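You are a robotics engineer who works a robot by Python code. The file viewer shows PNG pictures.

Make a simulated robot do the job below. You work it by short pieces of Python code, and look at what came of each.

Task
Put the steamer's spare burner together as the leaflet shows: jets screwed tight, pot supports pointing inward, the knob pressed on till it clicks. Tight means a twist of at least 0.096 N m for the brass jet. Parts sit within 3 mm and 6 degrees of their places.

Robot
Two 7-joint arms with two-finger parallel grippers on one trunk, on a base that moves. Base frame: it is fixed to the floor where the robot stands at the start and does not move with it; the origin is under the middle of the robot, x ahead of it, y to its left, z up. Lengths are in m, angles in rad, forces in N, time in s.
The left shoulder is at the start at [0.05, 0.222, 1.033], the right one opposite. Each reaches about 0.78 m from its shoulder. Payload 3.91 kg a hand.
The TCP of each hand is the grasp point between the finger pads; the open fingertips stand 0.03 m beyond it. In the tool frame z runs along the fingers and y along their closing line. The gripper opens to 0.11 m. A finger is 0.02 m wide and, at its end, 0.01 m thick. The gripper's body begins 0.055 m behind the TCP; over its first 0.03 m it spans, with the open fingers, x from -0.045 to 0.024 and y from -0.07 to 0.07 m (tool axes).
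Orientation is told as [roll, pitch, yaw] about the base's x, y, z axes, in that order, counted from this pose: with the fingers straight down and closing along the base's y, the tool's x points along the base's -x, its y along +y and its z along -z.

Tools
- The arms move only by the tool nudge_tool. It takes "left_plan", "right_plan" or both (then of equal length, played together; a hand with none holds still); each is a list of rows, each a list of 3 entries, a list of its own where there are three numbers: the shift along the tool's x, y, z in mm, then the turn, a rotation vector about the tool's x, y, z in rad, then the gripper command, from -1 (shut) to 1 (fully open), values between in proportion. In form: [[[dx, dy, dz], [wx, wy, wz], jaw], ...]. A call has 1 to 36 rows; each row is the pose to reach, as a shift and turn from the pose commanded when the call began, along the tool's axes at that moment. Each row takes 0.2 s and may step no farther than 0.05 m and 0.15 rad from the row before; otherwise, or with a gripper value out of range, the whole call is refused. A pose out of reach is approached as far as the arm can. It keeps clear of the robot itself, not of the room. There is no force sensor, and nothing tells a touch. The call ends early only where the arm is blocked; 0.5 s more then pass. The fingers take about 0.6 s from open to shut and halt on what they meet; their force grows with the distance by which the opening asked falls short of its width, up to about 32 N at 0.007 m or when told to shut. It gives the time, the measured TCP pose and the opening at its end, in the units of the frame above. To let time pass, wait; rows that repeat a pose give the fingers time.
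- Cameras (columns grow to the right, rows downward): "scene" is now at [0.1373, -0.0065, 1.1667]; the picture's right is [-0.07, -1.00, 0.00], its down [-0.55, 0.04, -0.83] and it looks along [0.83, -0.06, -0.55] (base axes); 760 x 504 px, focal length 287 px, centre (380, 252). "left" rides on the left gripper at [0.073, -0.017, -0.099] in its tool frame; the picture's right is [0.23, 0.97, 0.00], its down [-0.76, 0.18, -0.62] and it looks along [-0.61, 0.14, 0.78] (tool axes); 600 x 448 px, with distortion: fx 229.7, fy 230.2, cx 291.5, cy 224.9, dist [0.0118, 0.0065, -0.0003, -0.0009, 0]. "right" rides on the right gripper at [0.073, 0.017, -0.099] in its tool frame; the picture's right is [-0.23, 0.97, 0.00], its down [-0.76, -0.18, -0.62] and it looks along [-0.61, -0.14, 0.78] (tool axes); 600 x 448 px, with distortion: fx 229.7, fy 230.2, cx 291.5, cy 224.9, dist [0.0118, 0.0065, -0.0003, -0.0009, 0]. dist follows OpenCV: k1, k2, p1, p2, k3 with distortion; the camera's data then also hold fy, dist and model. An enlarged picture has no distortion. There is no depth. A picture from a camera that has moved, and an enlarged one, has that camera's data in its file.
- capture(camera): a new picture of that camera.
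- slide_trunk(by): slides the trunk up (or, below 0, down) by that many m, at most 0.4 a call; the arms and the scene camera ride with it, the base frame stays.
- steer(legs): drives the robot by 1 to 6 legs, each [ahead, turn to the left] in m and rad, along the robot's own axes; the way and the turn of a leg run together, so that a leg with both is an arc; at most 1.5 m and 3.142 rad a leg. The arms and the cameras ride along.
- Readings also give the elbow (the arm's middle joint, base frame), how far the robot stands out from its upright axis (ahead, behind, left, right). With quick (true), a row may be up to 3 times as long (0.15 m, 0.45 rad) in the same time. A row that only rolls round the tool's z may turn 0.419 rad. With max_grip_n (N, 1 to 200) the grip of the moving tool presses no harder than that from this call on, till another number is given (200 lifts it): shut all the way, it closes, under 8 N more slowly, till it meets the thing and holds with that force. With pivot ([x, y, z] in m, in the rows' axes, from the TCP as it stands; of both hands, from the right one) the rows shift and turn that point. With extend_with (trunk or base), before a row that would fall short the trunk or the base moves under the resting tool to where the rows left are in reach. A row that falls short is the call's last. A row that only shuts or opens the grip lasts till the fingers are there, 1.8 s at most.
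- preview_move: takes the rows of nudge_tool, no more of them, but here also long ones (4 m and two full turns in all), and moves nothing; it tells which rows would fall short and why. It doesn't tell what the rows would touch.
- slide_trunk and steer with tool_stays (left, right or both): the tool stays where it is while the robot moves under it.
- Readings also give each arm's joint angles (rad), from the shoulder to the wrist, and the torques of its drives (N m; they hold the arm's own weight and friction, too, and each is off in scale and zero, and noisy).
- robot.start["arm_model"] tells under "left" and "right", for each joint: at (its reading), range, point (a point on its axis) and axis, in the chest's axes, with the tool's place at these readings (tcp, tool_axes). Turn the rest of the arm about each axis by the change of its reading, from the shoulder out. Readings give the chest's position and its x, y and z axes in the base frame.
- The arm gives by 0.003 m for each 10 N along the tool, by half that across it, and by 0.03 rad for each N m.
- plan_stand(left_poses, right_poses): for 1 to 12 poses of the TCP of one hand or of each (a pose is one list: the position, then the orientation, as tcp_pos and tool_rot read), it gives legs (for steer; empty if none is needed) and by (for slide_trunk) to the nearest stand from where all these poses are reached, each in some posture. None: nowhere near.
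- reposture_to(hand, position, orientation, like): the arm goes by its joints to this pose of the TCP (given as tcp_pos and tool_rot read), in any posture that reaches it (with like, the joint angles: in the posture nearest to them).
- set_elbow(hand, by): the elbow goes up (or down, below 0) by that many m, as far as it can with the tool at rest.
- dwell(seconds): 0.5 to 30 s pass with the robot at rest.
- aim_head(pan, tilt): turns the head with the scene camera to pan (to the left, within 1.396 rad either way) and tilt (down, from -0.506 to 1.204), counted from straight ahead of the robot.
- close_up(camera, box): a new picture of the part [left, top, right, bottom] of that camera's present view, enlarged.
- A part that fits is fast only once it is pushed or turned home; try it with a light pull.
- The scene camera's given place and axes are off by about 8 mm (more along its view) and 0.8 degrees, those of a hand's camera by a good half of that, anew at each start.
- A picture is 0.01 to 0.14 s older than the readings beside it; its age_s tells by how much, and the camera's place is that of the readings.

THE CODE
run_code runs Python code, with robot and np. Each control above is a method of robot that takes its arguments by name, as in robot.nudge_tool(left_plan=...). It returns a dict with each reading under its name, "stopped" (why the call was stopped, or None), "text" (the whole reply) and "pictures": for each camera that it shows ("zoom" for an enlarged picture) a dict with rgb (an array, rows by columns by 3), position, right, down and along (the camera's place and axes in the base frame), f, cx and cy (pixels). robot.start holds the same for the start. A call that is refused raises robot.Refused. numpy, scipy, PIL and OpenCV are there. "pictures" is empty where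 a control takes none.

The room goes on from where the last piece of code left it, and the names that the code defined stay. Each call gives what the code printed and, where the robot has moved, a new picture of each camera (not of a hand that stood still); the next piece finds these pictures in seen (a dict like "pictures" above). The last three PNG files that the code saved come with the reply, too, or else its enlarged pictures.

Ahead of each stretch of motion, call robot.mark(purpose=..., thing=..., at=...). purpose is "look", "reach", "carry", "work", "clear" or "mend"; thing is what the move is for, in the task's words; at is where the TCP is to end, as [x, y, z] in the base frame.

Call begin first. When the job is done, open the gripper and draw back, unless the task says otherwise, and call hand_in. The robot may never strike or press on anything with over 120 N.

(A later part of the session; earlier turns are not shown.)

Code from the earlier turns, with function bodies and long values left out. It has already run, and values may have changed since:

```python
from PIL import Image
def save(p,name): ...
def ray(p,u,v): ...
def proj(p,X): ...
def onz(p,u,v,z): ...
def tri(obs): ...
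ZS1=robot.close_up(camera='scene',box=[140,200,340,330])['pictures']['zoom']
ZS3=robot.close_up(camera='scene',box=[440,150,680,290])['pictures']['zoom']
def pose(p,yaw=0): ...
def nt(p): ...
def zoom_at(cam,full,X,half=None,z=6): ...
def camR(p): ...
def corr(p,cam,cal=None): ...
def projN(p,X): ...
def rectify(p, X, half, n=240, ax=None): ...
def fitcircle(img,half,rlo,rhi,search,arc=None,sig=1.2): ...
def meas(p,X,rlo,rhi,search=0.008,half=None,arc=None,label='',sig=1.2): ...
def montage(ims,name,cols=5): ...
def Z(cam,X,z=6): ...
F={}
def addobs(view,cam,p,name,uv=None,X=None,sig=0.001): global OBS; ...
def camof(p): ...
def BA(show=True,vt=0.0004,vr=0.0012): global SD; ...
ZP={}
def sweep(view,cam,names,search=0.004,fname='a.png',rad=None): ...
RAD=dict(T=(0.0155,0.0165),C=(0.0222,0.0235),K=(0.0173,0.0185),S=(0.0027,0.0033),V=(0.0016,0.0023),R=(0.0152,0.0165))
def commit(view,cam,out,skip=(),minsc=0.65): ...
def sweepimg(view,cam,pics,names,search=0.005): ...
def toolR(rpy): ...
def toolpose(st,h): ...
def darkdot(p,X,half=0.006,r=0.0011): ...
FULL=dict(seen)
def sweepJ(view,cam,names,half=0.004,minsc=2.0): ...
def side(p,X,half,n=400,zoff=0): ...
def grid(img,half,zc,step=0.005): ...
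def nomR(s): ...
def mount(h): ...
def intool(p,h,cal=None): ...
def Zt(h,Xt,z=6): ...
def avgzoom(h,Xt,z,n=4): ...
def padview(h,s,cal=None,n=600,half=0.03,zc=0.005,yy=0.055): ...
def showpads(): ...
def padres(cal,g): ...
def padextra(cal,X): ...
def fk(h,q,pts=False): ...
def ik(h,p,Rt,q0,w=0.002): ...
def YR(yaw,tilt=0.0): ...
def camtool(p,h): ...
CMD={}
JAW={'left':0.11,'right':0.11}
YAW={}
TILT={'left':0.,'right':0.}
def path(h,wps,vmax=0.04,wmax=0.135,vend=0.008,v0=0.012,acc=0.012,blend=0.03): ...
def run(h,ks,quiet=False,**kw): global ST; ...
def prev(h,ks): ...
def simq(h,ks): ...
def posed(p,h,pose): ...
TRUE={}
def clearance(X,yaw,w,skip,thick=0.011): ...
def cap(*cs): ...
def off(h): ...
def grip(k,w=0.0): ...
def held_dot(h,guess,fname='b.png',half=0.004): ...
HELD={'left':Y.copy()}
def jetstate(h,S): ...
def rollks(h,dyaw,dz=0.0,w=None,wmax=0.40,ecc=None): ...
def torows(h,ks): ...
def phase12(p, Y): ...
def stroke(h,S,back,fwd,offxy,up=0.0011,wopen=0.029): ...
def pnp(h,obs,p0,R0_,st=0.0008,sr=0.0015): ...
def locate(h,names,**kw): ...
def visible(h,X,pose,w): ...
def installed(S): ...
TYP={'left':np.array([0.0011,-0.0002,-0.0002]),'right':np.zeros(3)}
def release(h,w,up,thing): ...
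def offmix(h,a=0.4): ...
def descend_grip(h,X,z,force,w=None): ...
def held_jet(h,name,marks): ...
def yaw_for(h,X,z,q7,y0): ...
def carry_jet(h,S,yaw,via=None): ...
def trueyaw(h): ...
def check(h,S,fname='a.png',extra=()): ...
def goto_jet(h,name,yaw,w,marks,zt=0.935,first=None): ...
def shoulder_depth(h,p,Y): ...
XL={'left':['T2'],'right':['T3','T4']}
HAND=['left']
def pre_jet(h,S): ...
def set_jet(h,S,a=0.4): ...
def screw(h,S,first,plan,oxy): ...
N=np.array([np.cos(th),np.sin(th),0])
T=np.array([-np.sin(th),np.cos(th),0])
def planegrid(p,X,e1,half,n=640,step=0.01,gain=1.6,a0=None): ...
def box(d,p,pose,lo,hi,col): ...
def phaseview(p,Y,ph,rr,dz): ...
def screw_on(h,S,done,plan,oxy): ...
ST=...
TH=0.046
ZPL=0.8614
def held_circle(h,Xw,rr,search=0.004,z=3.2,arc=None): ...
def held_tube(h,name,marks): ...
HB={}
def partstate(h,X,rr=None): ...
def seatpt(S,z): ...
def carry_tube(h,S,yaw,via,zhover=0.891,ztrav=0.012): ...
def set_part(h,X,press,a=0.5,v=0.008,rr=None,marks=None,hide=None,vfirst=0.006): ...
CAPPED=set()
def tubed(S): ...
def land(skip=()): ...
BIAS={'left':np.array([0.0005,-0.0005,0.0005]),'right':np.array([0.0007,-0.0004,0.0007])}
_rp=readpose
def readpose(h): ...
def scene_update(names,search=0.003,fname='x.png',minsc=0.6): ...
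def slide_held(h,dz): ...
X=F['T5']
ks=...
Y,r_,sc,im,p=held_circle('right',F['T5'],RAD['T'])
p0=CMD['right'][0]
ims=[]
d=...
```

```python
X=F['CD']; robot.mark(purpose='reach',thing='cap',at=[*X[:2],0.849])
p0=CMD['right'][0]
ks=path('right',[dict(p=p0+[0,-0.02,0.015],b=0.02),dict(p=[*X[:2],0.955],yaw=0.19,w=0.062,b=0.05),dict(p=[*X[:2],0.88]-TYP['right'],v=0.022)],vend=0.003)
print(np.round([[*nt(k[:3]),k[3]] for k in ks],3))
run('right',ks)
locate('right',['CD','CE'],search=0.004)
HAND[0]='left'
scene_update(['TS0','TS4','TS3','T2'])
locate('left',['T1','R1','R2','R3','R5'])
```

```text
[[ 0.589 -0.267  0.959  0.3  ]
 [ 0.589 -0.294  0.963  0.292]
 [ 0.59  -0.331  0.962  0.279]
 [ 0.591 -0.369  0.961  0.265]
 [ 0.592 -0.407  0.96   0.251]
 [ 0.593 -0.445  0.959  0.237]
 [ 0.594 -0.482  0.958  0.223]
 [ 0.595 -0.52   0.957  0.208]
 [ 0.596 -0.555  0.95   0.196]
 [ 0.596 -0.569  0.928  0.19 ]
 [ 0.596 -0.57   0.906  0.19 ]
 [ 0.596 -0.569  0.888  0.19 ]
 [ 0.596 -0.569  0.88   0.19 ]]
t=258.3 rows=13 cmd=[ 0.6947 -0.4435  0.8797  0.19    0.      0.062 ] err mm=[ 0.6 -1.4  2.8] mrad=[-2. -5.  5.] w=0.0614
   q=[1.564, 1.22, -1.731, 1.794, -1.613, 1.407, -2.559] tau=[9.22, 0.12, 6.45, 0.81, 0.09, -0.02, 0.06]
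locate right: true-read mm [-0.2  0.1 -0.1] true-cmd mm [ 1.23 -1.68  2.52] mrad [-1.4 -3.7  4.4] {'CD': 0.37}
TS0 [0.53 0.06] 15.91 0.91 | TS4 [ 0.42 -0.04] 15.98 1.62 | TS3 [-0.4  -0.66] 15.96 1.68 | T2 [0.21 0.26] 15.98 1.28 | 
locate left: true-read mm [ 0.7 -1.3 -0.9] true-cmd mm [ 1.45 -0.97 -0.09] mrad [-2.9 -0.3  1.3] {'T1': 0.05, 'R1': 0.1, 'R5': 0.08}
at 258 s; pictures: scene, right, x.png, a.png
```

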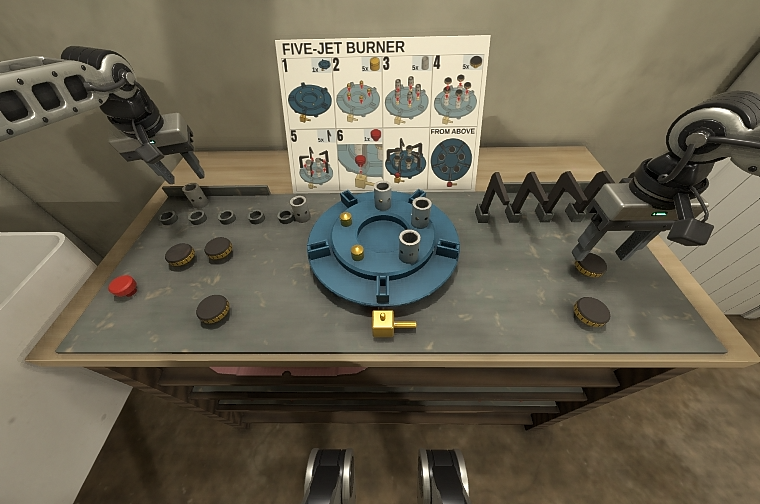

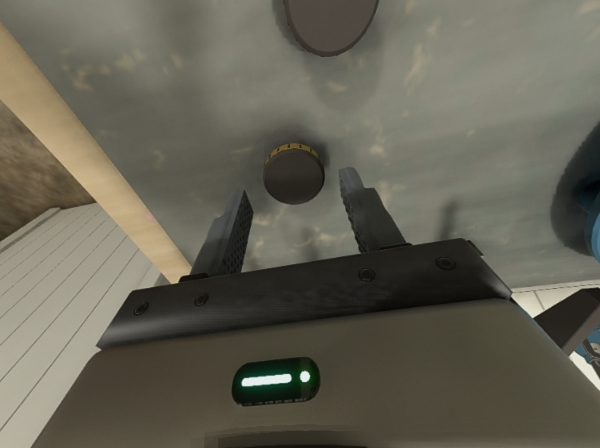

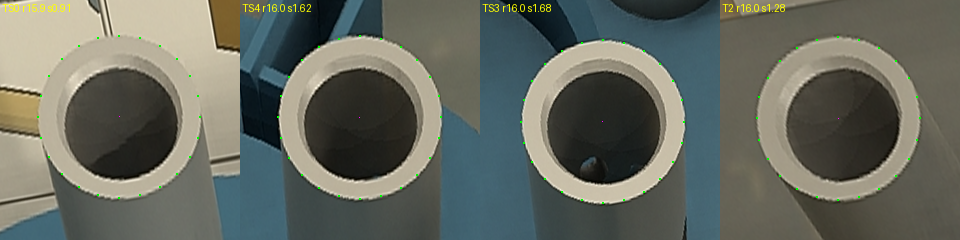

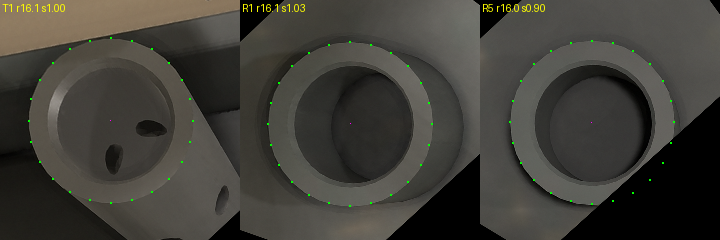

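```python
robot.mark(purpose='reach',thing='tube',at=[*F['T1'][:2],0.863])
hd=np.array([np.cos(0.5),np.sin(0.5),0])
descend_grip('left',F['T1']-0.0046*hd,0.863,20)
held_tube('left','T1',['R1','R2','R3','R5'])
XL['left']=['T2','R4','R3']
p0=CMD['left'][0]
def carry_tube(h,S,yaw,via,zhover=0.891,ztrav=0.012):
    Rt=YR(yaw,TILT[h]); end=seatpt(S,zhover)-Rt@HB[h]-TYP[h]
    robot.mark(purpose='carry',thing='tube',at=list(seatpt(S,ZPL)-Rt@HB[h]))
    run(h,path(h,via+[dict(p=end+[0,0,ztrav+0.012],yaw=yaw,b=0.02),dict(p=end,v=0.015)],vend=0.003,wmax=0.145))
    locate(h,land([S]),hide=(0.02,0.0,0.056),search=0.004)
    return partstate(h,seatpt(S,ZPL),RAD['T'])
d=carry_tube('left','S1',0.0,[dict(p=[p0[0],p0[1],0.96],b=0.05)])
```

```text
t=260.5 rows=5 cmd=[ 0.7305  0.3431  0.8632  0.5    -0.25    0.    ] err mm=[-0.1  2.3 -2.1] mrad=[-2. -0.  3.] w=0.0311
   q=[1.531, 0.724, -1.824, 0.84, -1.508, 1.117, -2.704] tau=[14.96, 0.91, 4.32, -0.7, 0.06, -0.25, -0.14]
locate left: true-read mm [ 0.8 -0.9  0.4] true-cmd mm [ 1.23  0.48 -0.56] mrad [-2.8  0.8  1.1] {'R1': 0.04, 'R5': 0.04}
moved [-0.5  0.6  0. ] r 15.92 0.74 top in tool [-1.98 -0.07  8.28]
t=263.8 rows=14 cmd=[ 0.6814 -0.0149  0.9447  0.     -0.25    0.    ] err mm=[0.7 0.2 2.2] mrad=[-6. -3.  2.] w=0.0311
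   q=[1.765, 0.454, -1.798, 1.674, -1.628, 1.276, -2.101] tau=[13.57, 0.44, 6.62, -1.19, -0.09, -0.35, -0.14]
locate left: true-read mm [-0.3 -0.  -0.5] true-cmd mm [ 1.74 -0.37  1.9 ] mrad [-6.2 -4.3  0.3] {'TS0': 0.02, 'TS4': 0.02, 'T2': 0.09, 'R4': 0.07, 'R3': 0.11}
part bottom - target (mm) [ 0.87 -0.5  31.71] top seen at [ 0.01 -0.04  0.  ] r 15.96 sc 0.75
at 264 s; pictures: scene, left, x.png, a.png, b.png
```

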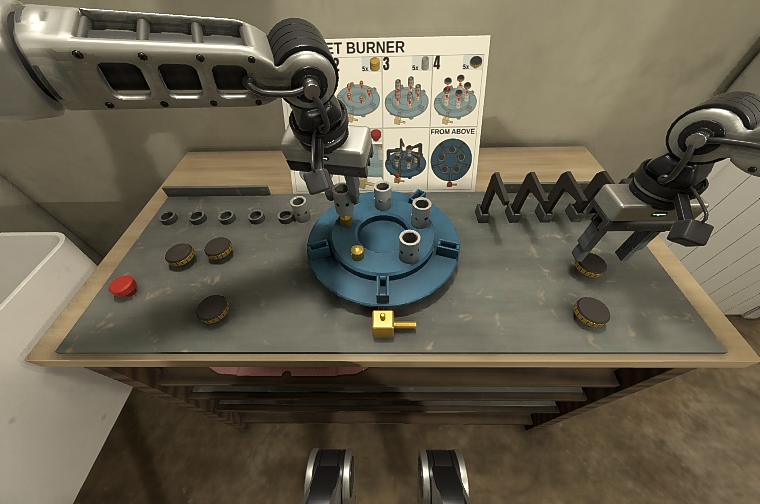

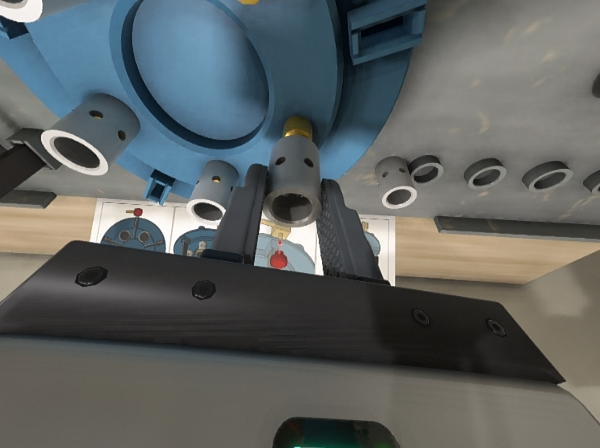

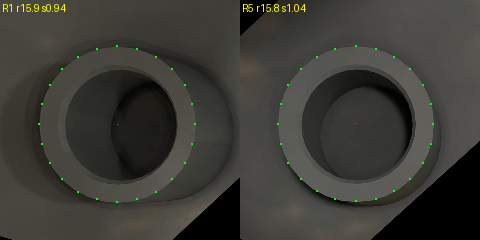

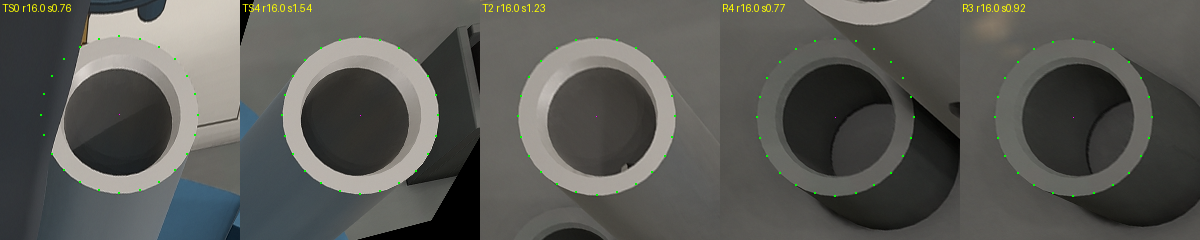

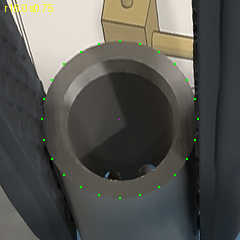

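```python
d=set_part('left',seatpt('S1',ZPL),0.0012,a=0.4,rr=RAD['T'],marks=land(['S1']),hide=(0.02,0.0,0.056))
assert abs(d[2])<0.0015
release('left',0.044,0.035,'tube'); tubed('S1')
X=F['T2']; robot.mark(purpose='reach',thing='tube',at=[*X[:2],0.862])
p0=CMD['left'][0]
ks=path('left',[dict(p=p0+[0.004,0.012,0.008],b=0.01),dict(p=[*X[:2],0.95],yaw=0.2,tilt=0.0,w=0.048,b=0.035),dict(p=[*X[:2],0.899]-TYP['left'],v=0.02)],vend=0.003)
run('left',ks)
locate('left',['T2','R3','R2','TS1','TS0','JS2'],search=0.004)
assert np.linalg.norm(off('left'))<0.005
Y,r_,sc,im,p=held_circle('left',F['T2'],RAD['T']); print(Y-F['T2'],sc); assert sc>0.55 and np.linalg.norm(Y-F['T2'])<0.002
```

```text
t=265.1 rows=5 cmd=[ 0.6811 -0.0149  0.9131  0.     -0.25    0.    ] err mm=[1.2 0.5 1.7] mrad=[-5. -3.  2.] w=0.0311
   q=[1.709, 0.445, -1.829, 1.67, -1.686, 1.229, -2.08] tau=[13.79, -0.18, 6.41, -0.94, -0.08, -0.67, -0.06]
locate left: true-read mm [-0.5  0.6  0.1] true-cmd mm [ 1.58 -0.2   1.97] mrad [-6.5 -2.9  0.2] {'TS0': 0.07, 'TS4': 0.05, 'T2': 0.09, 'R4': 0.1, 'R3': 0.13}
part bottom - target (mm) [ 0.38 -0.27  0.15] top seen at [ 0.05 -0.01  0.  ] r 15.93 sc 0.80
t=268.5 rows=7 cmd=[0.734  0.1007 0.8992 0.2    0.     0.048 ] err mm=[-0.1  0.7 -1.2] mrad=[-4.  2.  1.] w=0.048
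   q=[1.614, 0.428, -1.785, 1.091, -1.442, 1.414, -2.491] tau=[15.76, 0.35, 5.18, -0.93, 0.18, -0.14, -0.07]
locate left: true-read mm [ 0.8  0.4 -0.8] true-cmd mm [ 2.08 -0.29 -0.67] mrad [-3.4  0.7  1.7] {'T2': 0.04, 'R3': 0.07, 'R2': 0.02}
[-0. -0.  0.] 0.9229825366710943
at 268 s; pictures: scene, left, b.png, a.png
```

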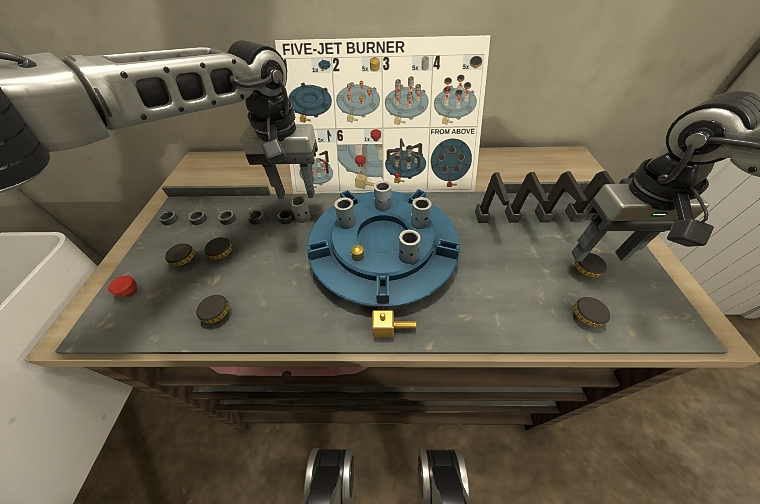

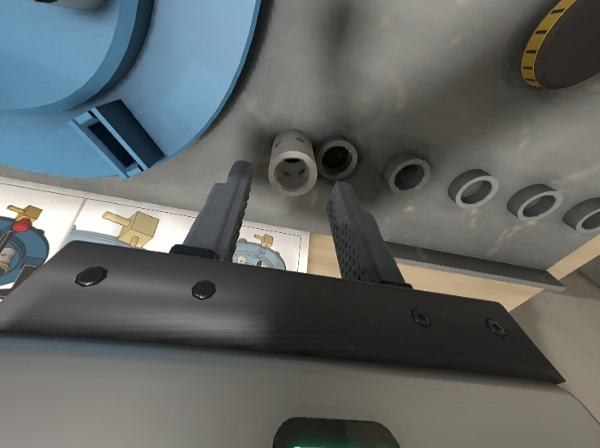

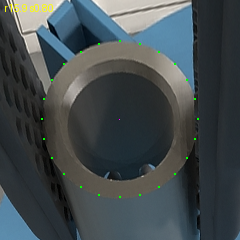

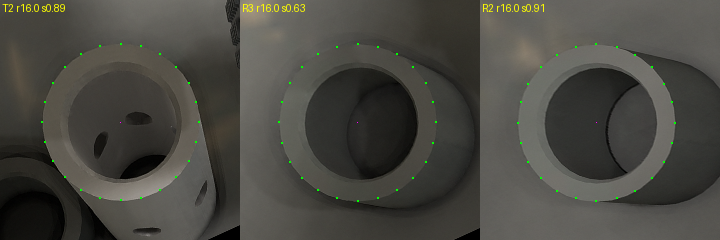

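```python
scene_update(['TS0','TS1','TS4','TS3'])
descend_grip('left',F['T2'],0.862,20)
held_tube('left','T2',['R2','R3','R5'])
p0=CMD['left'][0]
d=carry_tube('left','S2',0.1,[dict(p=[p0[0],p0[1],0.976],b=0.04)],ztrav=0.019)
assert np.linalg.norm(d[:2])<0.004
d=set_part('left',seatpt('S2',ZPL),0.0012,a=0.5,rr=RAD['T'],marks=land(['S2'])+['V'],hide=(0.016,0.0,0.056))
```

```text
TS0 [-0.32 -0.05] 15.89 0.93 | TS1 [ 0.1  -0.41] 15.96 1.63 | TS4 [-0.21  0.  ] 15.96 1.65 | TS3 [-0.17  0.01] 15.94 1.68 | 
t=270.5 rows=5 cmd=[0.7337 0.1007 0.8624 0.2    0.     0.    ] err mm=[1.4 0.3 0.6] mrad=[-3.  0.  3.] w=0.0312
   q=[1.548, 0.414, -1.799, 1.065, -1.47, 1.353, -2.498] tau=[15.65, 0.16, 5.05, -0.66, 0.18, -0.11, -0.13]
locate left: true-read mm [-0.  -0.1 -0.5] true-cmd mm [ 2.07 -0.6   0.15] mrad [-3.8  0.8  0.9] {'R2': 0.03, 'R5': 0.05}
moved [-0.1 -0.5  0. ] r 15.93 0.59 top in tool [ 0.66 -0.02  7.43]
t=273.2 rows=11 cmd=[ 0.6143 -0.055   0.9446  0.1     0.      0.    ] err mm=[0.3 0.2 1.3] mrad=[ 3. -1.  1.] w=0.0312
   q=[1.772, 0.374, -1.772, 1.728, -1.408, 1.422, -1.916] tau=[12.87, 1.18, 6.3, -0.83, 0.13, -0.19, -0.12]
locate left: true-read mm [-0.5 -0.  -0.4] true-cmd mm [ 1.06 -0.3   1.5 ] mrad [ 2.7 -0.6 -0.9] {'TS1': 0.06, 'TS3': 0.03, 'R4': 0.1, 'R3': 0.08}
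part bottom - target (mm) [-0.    0.04 31.3 ] top seen at [0.01 0.01 0.  ] r 15.95 sc 0.65
t=274.4 rows=5 cmd=[ 0.6144 -0.055   0.913   0.1     0.      0.    ] err mm=[-0.2  1.3  1. ] mrad=[ 3. -1.  1.] w=0.0312
   q=[1.716, 0.372, -1.806, 1.73, -1.468, 1.374, -1.908] tau=[12.29, 0.26, 5.38, -0.85, 0.07, -0.32, -0.15]
locate left: true-read mm [0.7 0.2 0.3] true-cmd mm [1.18 0.36 1.69] mrad [ 3.8 -0.9  1.2] {'TS3': 0.01, 'R4': 0.08, 'R3': 0.08}
part bottom - target (mm) [ 0.15  0.81 -0.16] top seen at [0.   0.01 0.  ] r 15.96 sc 0.79
at 274 s; pictures: scene, left, x.png, a.png, b.png
```

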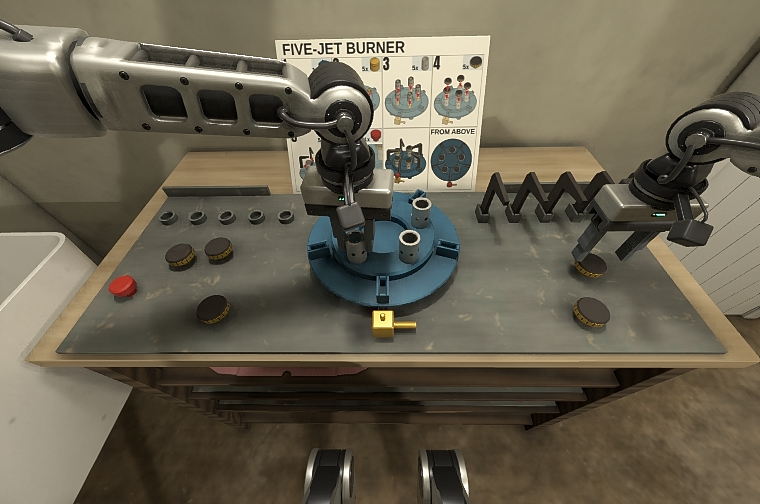

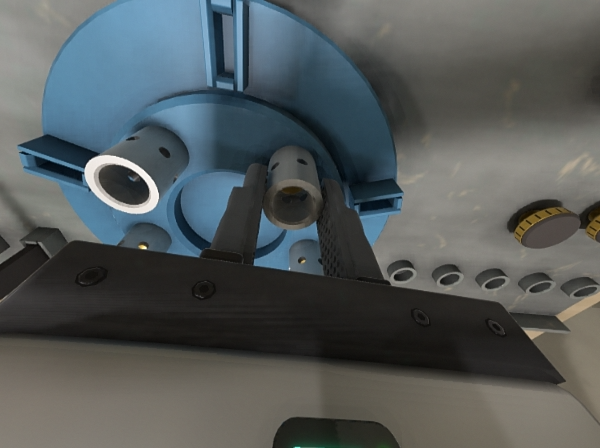

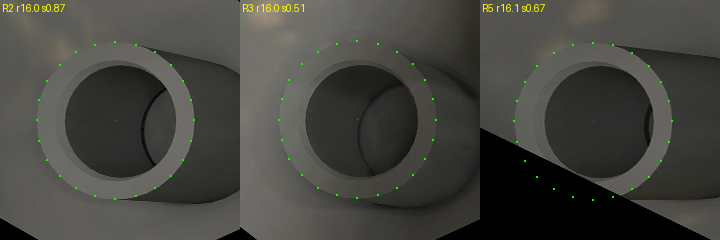

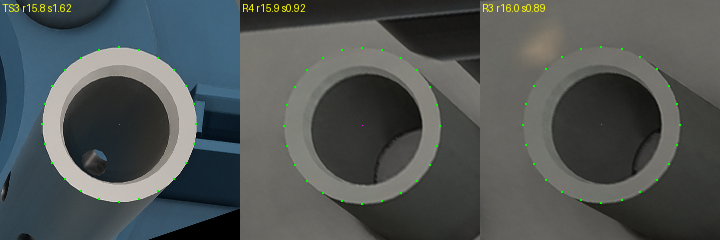

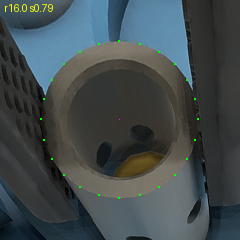

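```python
release('left',0.044,0.035,'tube'); tubed('S2')
def goto_cap(h,name,yaw,marks,w=0.061,zt=0.955,lift=0.012,via=()):
    X=F[name]; robot.mark(purpose='reach',thing='cap',at=[*X[:2],0.849]); print(clearance(X,yaw,w,[name]))
    p0=CMD[h][0]; d=X-p0; d[2]=0; d/=np.linalg.norm(d)
    ks=path(h,[dict(p=p0+0.02*d+[0,0,lift],b=0.02)]+list(via)+[dict(p=[*X[:2],zt],yaw=yaw,w=w,b=0.05),dict(p=[*X[:2],0.879]-TYP[h],v=0.022)],vend=0.003,wmax=0.145)
    run(h,ks); locate(h,[name]+marks,search=0.004)
    assert np.linalg.norm(off(h))<0.006
    Y,r_,sc,im,p=held_circle(h,F[name],RAD['C'],z=2.5); print('cap seen',np.round((Y-F[name])*1000,2),round(sc,2)); assert sc>0.5 and np.linalg.norm(Y-F[name])<0.002
goto_cap('left','CB',1.3,['CC','CA','R1','R2','R3','R4','R5','V','TS1','TS2'])
scene_update(['TS0','TS1','TS2','TS4','TS3'])
for s in ('S0','S1','S2','S3','S4'): print(s,np.round((F['T'+s]-F[s])[:2]*1000,1))
```

```text
(np.float64(18.7), 'CC')
t=279.2 rows=14 cmd=[0.6091 0.2149 0.8792 1.3    0.     0.061 ] err mm=[-0.4 -0.9  0.7] mrad=[-1. -3. -2.] w=0.0615
   q=[1.698, 0.983, -1.918, 1.646, -1.517, 1.321, -1.398] tau=[11.68, -0.11, 5.92, -0.3, 0.11, -0.21, -0.14]
locate left: true-read mm [ 0.4 -0.   0.4] true-cmd mm [ 0.9  -1.86  1.37] mrad [-2.2 -4.2 -2. ] {'CB': 0.24, 'CC': 0.45, 'CA': 0.41, 'R3': 0.03, 'R4': 0.04}
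cap seen [ 0.04 -0.04  0.  ] 0.69
TS0 [-0.01 -0.01] 15.93 0.92 | TS1 [-0.02 -0.03] 15.95 1.64 | TS2 [-0.59  0.94] 15.94 1.64 | TS4 [-0.03 -0.  ] 15.96 1.66 | TS3 [-0.01 -0.02] 15.95 1.68 | 
S0 [-1.4 -0.2]
S1 [ 0.1 -0.4]
S2 [-0.6  0.9]
S3 [-0.6 -0.7]
S4 [-1.4 -0.4]
at 279 s; pictures: scene, left, a.png, x.png
```

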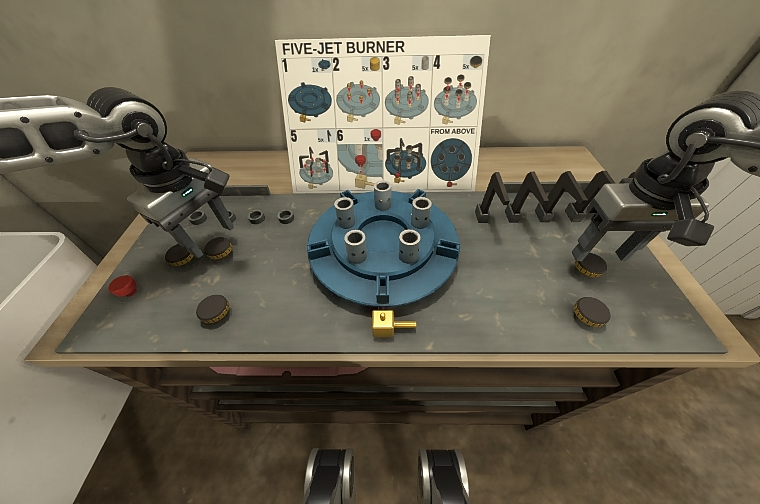

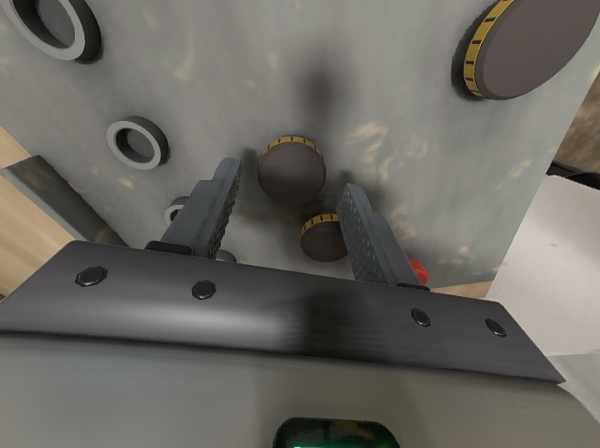

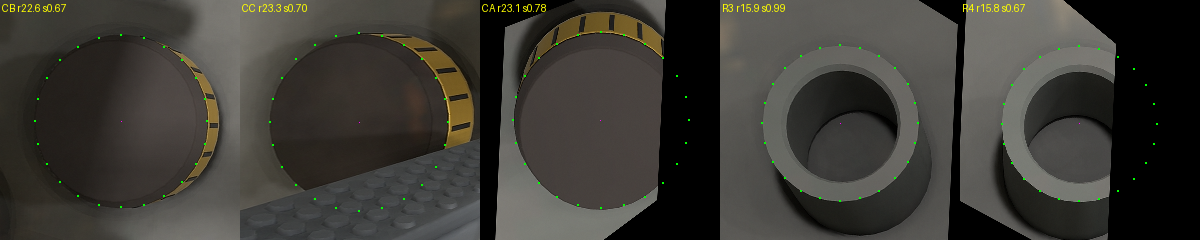

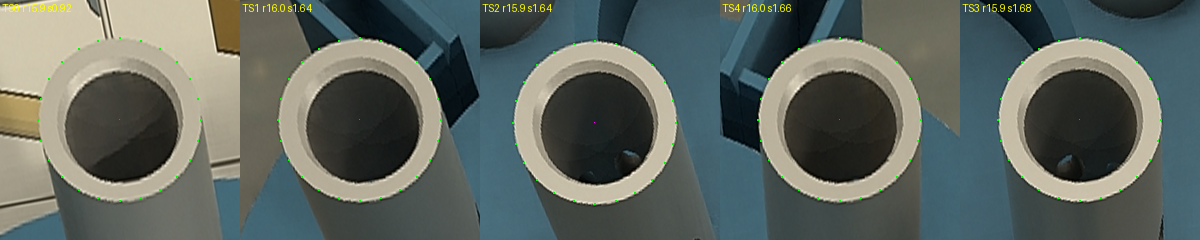

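```python
CHT=0.0241; ZCAP=ZPL+TH-0.0147
def held_cap(h,name,marks):
    locate(h,marks,search=0.004,fname='x.png')
    Y,r_,sc,im,p=held_circle(h,F[name],RAD['C'],z=2.5); im.save('a.png')
    HELD[h]=TRUE[h][1].T@(Y-TRUE[h][0]); HB[h]=TRUE[h][1].T@(Y-[0,0,CHT]-TRUE[h][0])
    print('moved',np.round((Y-F[name])*1000,1),'r',round(r_*1000,2),round(sc,2),'top in tool',np.round(HELD[h]*1000,2))
    assert sc>0.45 and 0.043<ST[h+'_gripper_width']<0.048
    del F[name]
def cappt(S,z): return np.array([*(0.4*F[S][:2]+0.6*F['T'+S][:2]),z])
def carry_cap(h,S,yaw,via,ztrav=0.02):
    Rt=YR(yaw,TILT[h]); end=cappt(S,0.9135)-Rt@HB[h]-TYP[h]
    robot.mark(purpose='carry',thing='cap',at=list(cappt(S,ZCAP)-Rt@HB[h]))
    run(h,path(h,via+[dict(p=end+[0,0,ztrav],yaw=yaw,b=0.018),dict(p=end,v=0.015)],vend=0.003,wmax=0.145))
    locate(h,land([S])+['V'],hide=(0.023,0.01,0.04),search=0.004)
    return partstate(h,cappt(S,ZCAP),RAD['C'])
descend_grip('left',F['CB'],0.849,20)
held_cap('left','CB',['R2','R3','R4','R5','CA','CC'])
p0=CMD['left'][0]
d=carry_cap('left','S0',0.5,[dict(p=[p0[0],p0[1],0.975],b=0.06)])
```

```text
t=281.3 rows=4 cmd=[0.6092 0.2156 0.8486 1.3    0.     0.    ] err mm=[ 0.1  0.9 -1. ] mrad=[ 0. -3.  4.] w=0.0453
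   q=[1.641, 0.956, -1.958, 1.606, -1.541, 1.237, -1.4] tau=[12.14, 0.64, 5.96, -0.1, 0.15, -0.17, -0.15]
locate left: true-read mm [0.2 0.3 0.3] true-cmd mm [ 2.36 -0.21  0.44] mrad [-1.4 -3.3  4.4] {'R3': 0.01}
moved [ 1.1 -0.1  0. ] r 23.1 0.72 top in tool [ 0.82  0.11 15.63]
t=284.6 rows=14 cmd=[ 0.7456 -0.0707  0.9534  0.5     0.      0.    ] err mm=[-0.9  0.4 -1.2] mrad=[-1.  3.  1.] w=0.0453
   q=[1.709, 0.031, -1.761, 0.941, -1.351, 1.503, -1.955] tau=[16.37, 1.51, 5.04, -0.88, 0.23, -0.15, -0.11]
locate left: true-read mm [-1.   0.9  0.4] true-cmd mm [-1.54 -0.63 -0.5 ] mrad [-2.   0.7 -5.6] {'TS4': 0.09, 'TS1': 0.24, 'R4': 0.23, 'R3': 0.07}
part bottom - target (mm) [-2.67 -0.51 20.51] top seen at [-0.1   0.02  0.  ] r 23.01 sc 1.24
at 285 s; pictures: scene, left, x.png, a.png, b.png
```

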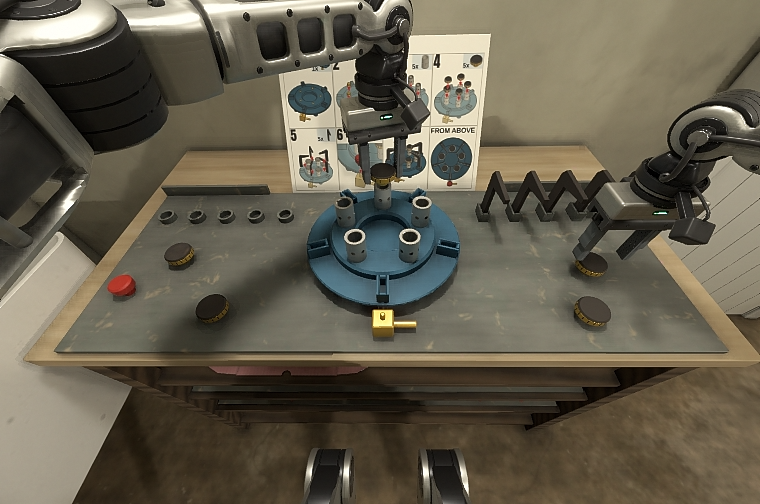

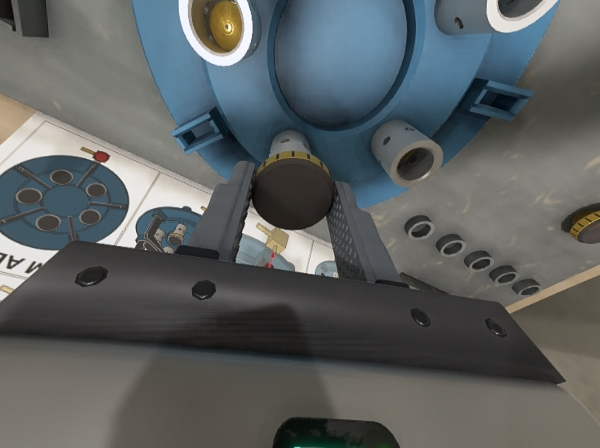

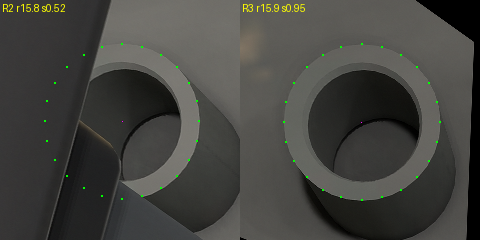

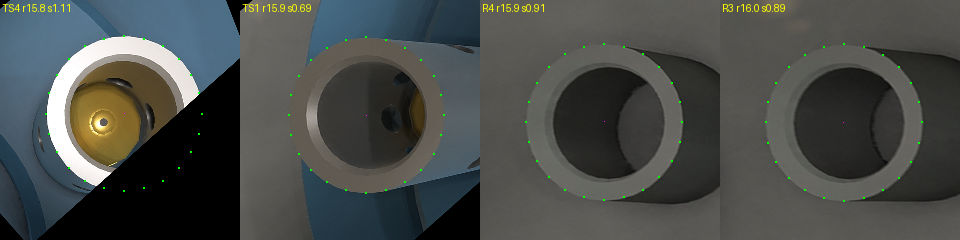

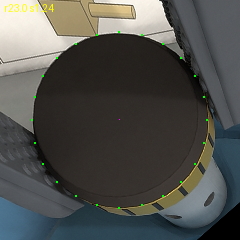

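```python
d=set_part('left',cappt('S0',ZCAP),0.0012,a=0.5,v=0.006,vfirst=0.004,rr=RAD['C'],marks=land(['S0'])+['V'],hide=(0.023,0.01,0.04))
cap('scene'); ps=Z('scene',F['TS0']); save(ps,'c.png')
```

```text
t=285.8 rows=5 cmd=[ 0.747  -0.0705  0.9316  0.5     0.      0.    ] err mm=[-0.3 -0.   2.1] mrad=[-0.  1.  1.] w=0.0453
   q=[1.674, 0.017, -1.773, 0.915, -1.367, 1.475, -1.965] tau=[13.8, 1.21, 4.08, -1.12, 0.25, -0.3, -0.21]
locate left: true-read mm [-1.3 -0.4 -0.4] true-cmd mm [ 0.05 -0.98  2.67] mrad [-2.5 -1.  -5.5] {'TS1': 0.05, 'R4': 0.21, 'R3': 0.16}
part bottom - target (mm) [ 0.3  -0.65  1.81] top seen at [-0.07  0.04  0.  ] r 23.03 sc 1.17
at 286 s; pictures: scene, left, a.png, b.png, c.png
```

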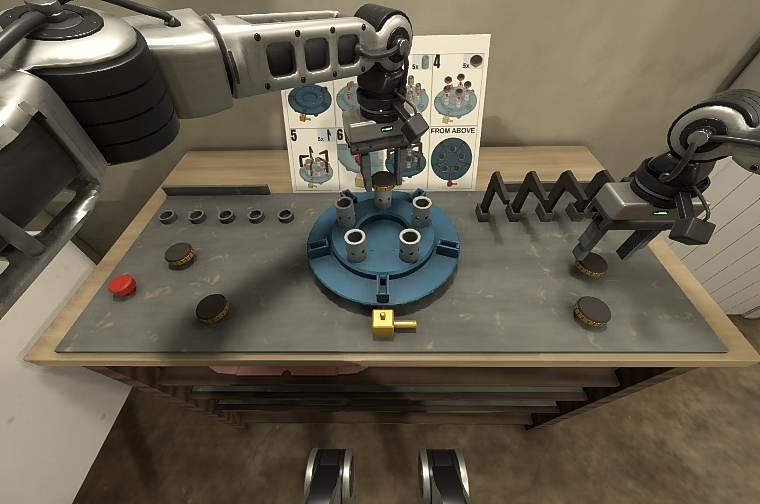

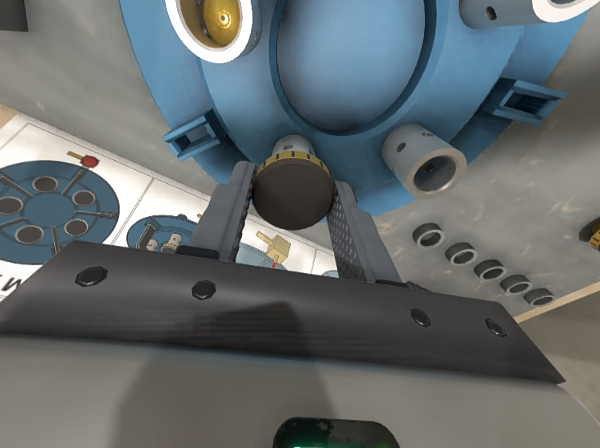

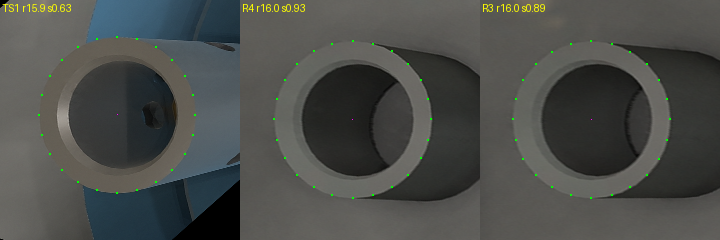

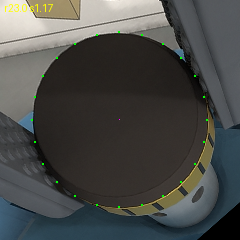

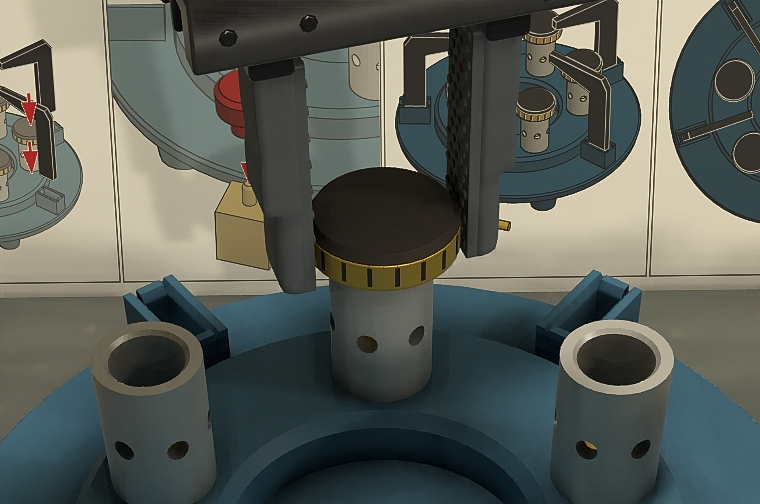

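```python
d=F['TS0']-ps['position']; dh=np.array([d[0],d[1],0]); dh/=np.linalg.norm(dh)
i1=grid(side(ps,F['TS0']-dh*0.023,0.03,n=480,zoff=0.003),0.03,F['TS0'][2]+0.003,step=0.002)
pz=corr(ZP['v3','left','CA']['raw'],'left'); d=F['CA']-pz['position']; print('tan',-d[2]/np.hypot(*d[:2]))
i2=grid(side(pz,F['CA'],0.03,n=480,zoff=-0.012),0.03,F['CA'][2]-0.012,step=0.002)
i3=Image.fromarray(robot.close_up(camera='scene',box=[440,52,490,85])['pictures']['zoom']['rgb'])
montage([i1,i2,i3.resize((640,424))],'a.png')
```

```text
tan 0.5207785295453712
at 286 s; pictures: a.png
```

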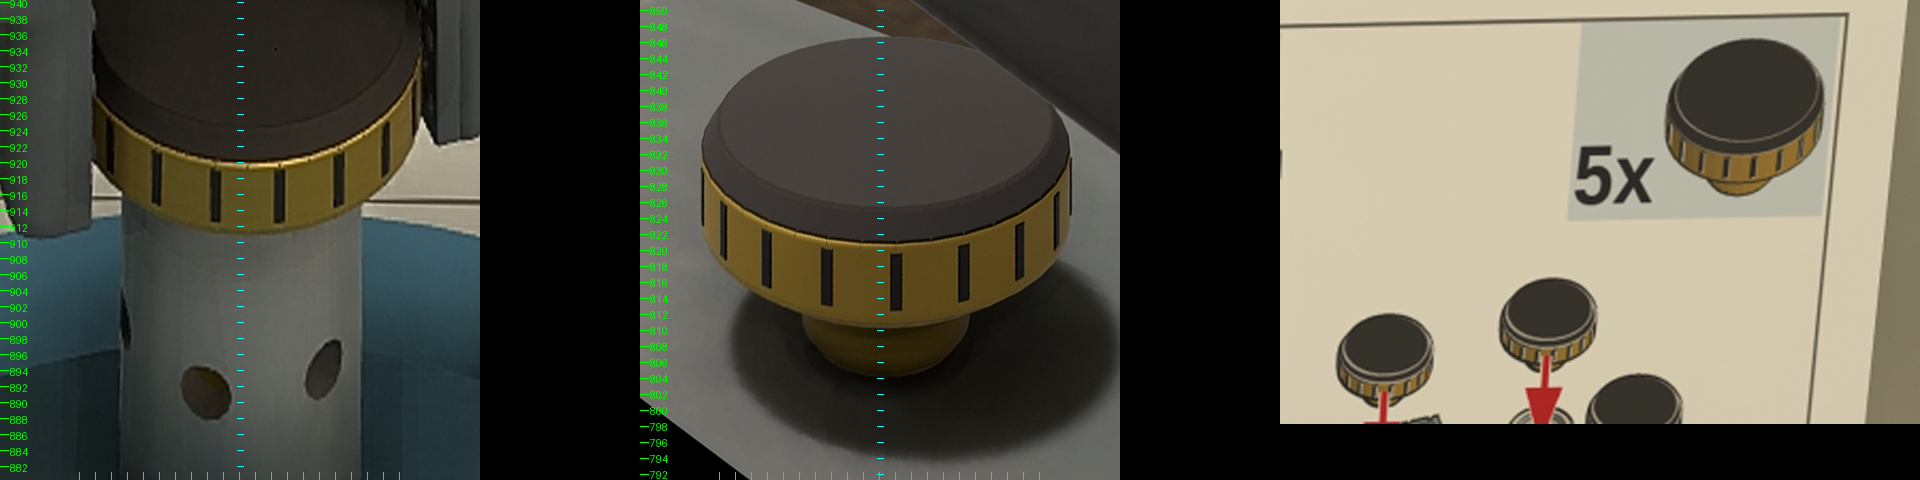

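```python
robot.mark(purpose='work',thing='cap',at=list(CMD['left'][0]))
run('left',path('left',[dict(p=CMD['left'][0]+[0,0.0003,-0.003],v=0.002)],vend=0.001,v0=0.002),max_grip_n=200)
locate('left',land(['S0'])+['V'],hide=(0.023,0.01,0.04),search=0.004); partstate('left',cappt('S0',ZCAP),RAD['C'])
cap('scene'); ps=Z('scene',F['TS0']); d=F['TS0']-ps['position']; dh=np.array([d[0],d[1],0]); dh/=np.linalg.norm(dh)
grid(side(ps,F['TS0']-dh*0.023,0.03,n=480,zoff=0.003),0.03,F['TS0'][2]+0.003,step=0.002).save('c.png')
```

```text
t=286.6 rows=2 cmd=[ 0.747  -0.0702  0.9286  0.5     0.      0.    ] err mm=[-0.2 -0.1  5. ] mrad=[-4. -0.  0.] w=0.0449
   q=[1.67, 0.017, -1.772, 0.909, -1.365, 1.475, -1.97] tau=[12.53, 0.51, 2.87, -1.06, -0.13, -0.62, -0.19]
locate left: true-read mm [-1.2  0.2 -0.4] true-cmd mm [-0.02 -1.    5.4 ] mrad [-6.6 -0.3 -6.9] {'TS1': 0.06, 'R4': 0.23, 'R3': 0.24}
part bottom - target (mm) [ 0.21 -0.54  1.55] top seen at [-0.06 -0.01  0.  ] r 22.99 sc 1.19
at 287 s; pictures: scene, a.png, b.png, c.png
```

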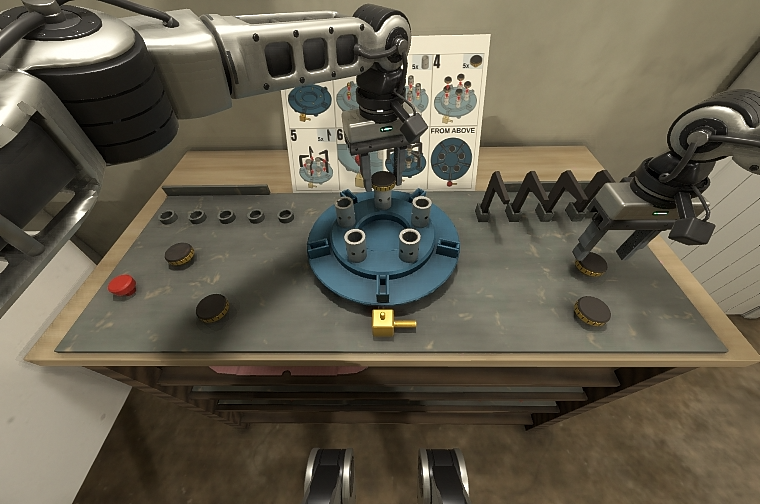

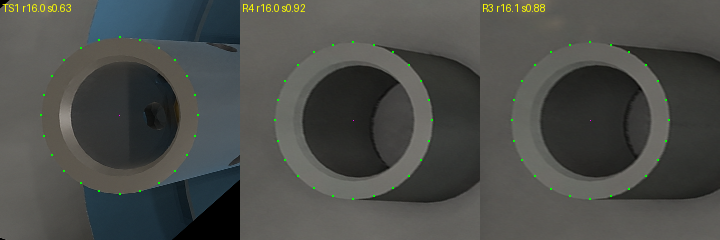

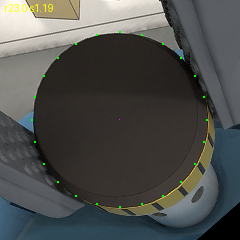

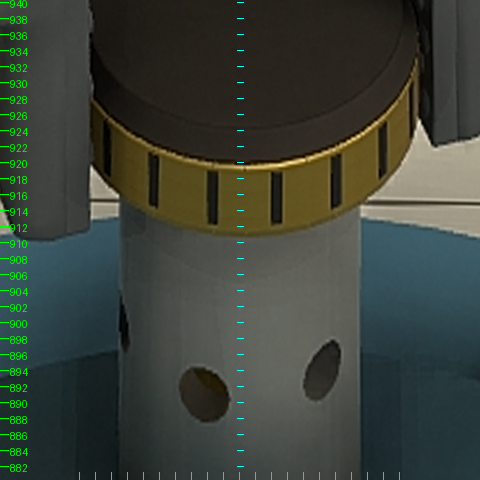

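```python
ZCAP=0.8944
def release(h,w,up,thing,ease=0.0):
    p0=CMD[h][0]+[0,0,ease]; robot.mark(purpose='clear',thing=thing,at=list(p0+[0,0,up]))
    ks=[np.array([*p0,YAW[h],TILT[h],JAW[h]])] if ease else []
    ks.append(np.array([*p0,YAW[h],TILT[h],w]))
    keep=CMD[h]; CMD[h]=(p0,keep[1]); JAW[h]=w
    ks+=path(h,[dict(p=p0+[0,0,up],v=0.02)],vend=0.012,v0=0.008); CMD[h]=keep
    return run(h,ks,quiet=True)
def capped(S): CAPPED.add(S); F['C'+S]=cappt(S,ZCAP+CHT)
release('left',0.058,0.042,'cap',ease=0.0045); capped('S0')
goto_cap('left','CC',0.5,['CA','K','R1','R2','R3','R4','R5'],lift=0.004)
```

```text
(np.float64(36.8), 'K')
t=291.3 rows=14 cmd=[0.5818 0.2767 0.8792 0.5    0.     0.061 ] err mm=[-1.  -0.7  1.6] mrad=[ 2. -2. -2.] w=0.0603
   q=[1.707, 1.133, -1.915, 1.627, -1.527, 1.347, -2.363] tau=[10.48, -0.26, 6.3, 0.03, 0.14, -0.13, -0.16]
locate left: true-read mm [ 0.5 -0.1 -0.1] true-cmd mm [ 1.21 -2.11  3.17] mrad [ 2.1 -2.5 -0.7] {'CC': 0.36, 'K': 0.52, 'R3': 0.04, 'R4': 0.04}
cap seen [-0.38 -0.07  0.  ] 1.01
at 291 s; pictures: scene, left, a.png
```

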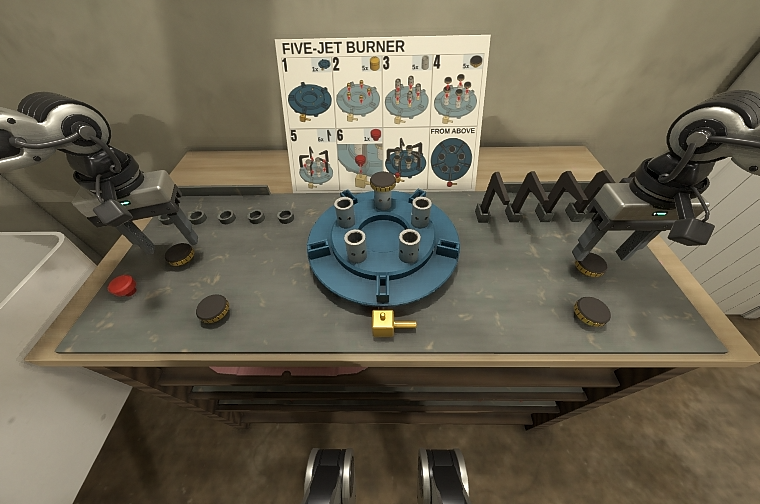

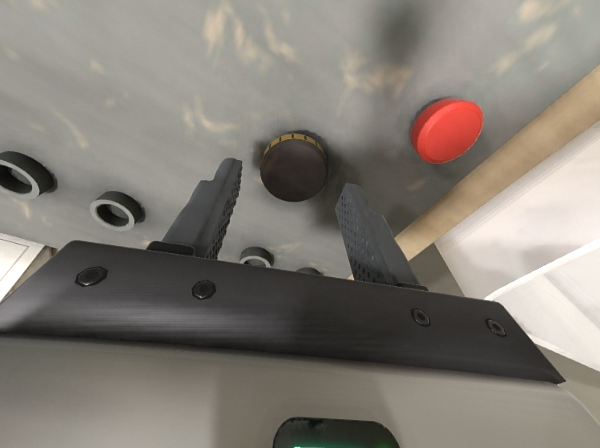

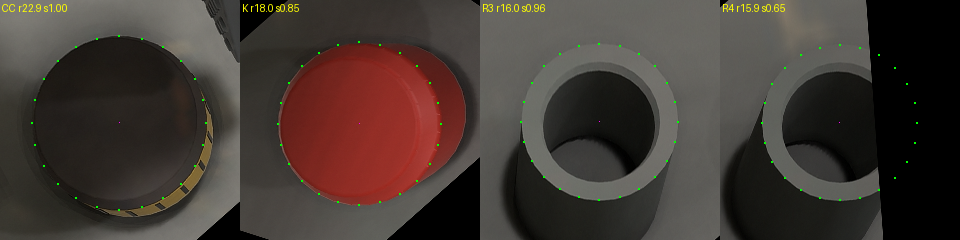

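```python
scene_update(['TS1','TS2','TS4','TS3'])
def do_cap(h,name,S,yaw,marks,via=None,ztrav=0.02):
    descend_grip(h,F[name],0.849,24)
    held_cap(h,name,marks)
    p0=CMD[h][0]
    d=carry_cap(h,S,yaw,via or [dict(p=[p0[0],p0[1],0.975],b=0.06)],ztrav=ztrav); assert np.linalg.norm(d[:2])<0.0045
    d=set_part(h,cappt(S,ZCAP),0.0013,a=0.5,v=0.006,vfirst=0.004,rr=RAD['C'],marks=land([S])+['V'],hide=(0.023,0.01,0.04))
    return d
d=do_cap('left','CC','S1',0.2,['R3','R4','R2','K'])
```

```text
TS1 [0.02 0.  ] 15.96 1.64 | TS2 [0.03 0.  ] 15.94 1.65 | TS4 [ 0.01 -0.  ] 15.96 1.66 | TS3 [ 0.03 -0.01] 15.95 1.68 | 
t=293.1 rows=4 cmd=[0.5817 0.2774 0.8479 0.5    0.     0.    ] err mm=[-0.8 -0.2  0.8] mrad=[ 4. -0. -2.] w=0.0451
   q=[1.634, 1.112, -1.929, 1.597, -1.553, 1.269, -2.367] tau=[10.52, -0.18, 6.03, -0.44, 0.19, -0.16, -0.18]
locate left: true-read mm [ 0.3 -0.1 -0.2] true-cmd mm [ 1.03 -1.7   1.38] mrad [ 2.9  0.  -2.2] {'K': 0.67}
moved [-0.5 -0.8  0. ] r 22.96 1.06 top in tool [ 0.38  0.1  15.9 ]
t=296.4 rows=14 cmd=[ 0.6859 -0.0151  0.9537  0.2     0.      0.    ] err mm=[ 0.3  2.1 -2.3] mrad=[2. 4. 4.] w=0.0449
   q=[1.751, 0.34, -1.775, 1.398, -1.377, 1.466, -2.108] tau=[15.11, 0.29, 6.2, -1.18, 0.1, -0.16, -0.09]
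locate left: true-read mm [-0.2 -0.1  0.5] true-cmd mm [ 1.14  0.8  -0.8 ] mrad [2.5 4.1 0.9] {'TS4': 0.01, 'R4': 0.07, 'R3': 0.06}
part bottom - target (mm) [-0.13  1.09 18.5 ] top seen at [-0.04 -0.    0.  ] r 22.90 sc 1.21
t=297.7 rows=5 cmd=[ 0.6859 -0.0156  0.9336  0.2     0.      0.    ] err mm=[0.8 1.1 1. ] mrad=[3. 2. 4.] w=0.0449
   q=[1.721, 0.335, -1.787, 1.398, -1.401, 1.436, -2.101] tau=[13.14, 0.9, 5.1, -0.79, 0.1, -0.32, -0.09]
locate left: true-read mm [-0.3  0.1 -0.1] true-cmd mm [ 1.05 -0.2   1.37] mrad [2.1 1.5 2.2] {'TS4': 0.01, 'R4': 0.05, 'R3': 0.06}
part bottom - target (mm) [-0.13 -0.42  0.57] top seen at [-0.02 -0.02  0.  ] r 22.93 sc 1.10
at 298 s; pictures: scene, left, x.png, a.png, b.png
```

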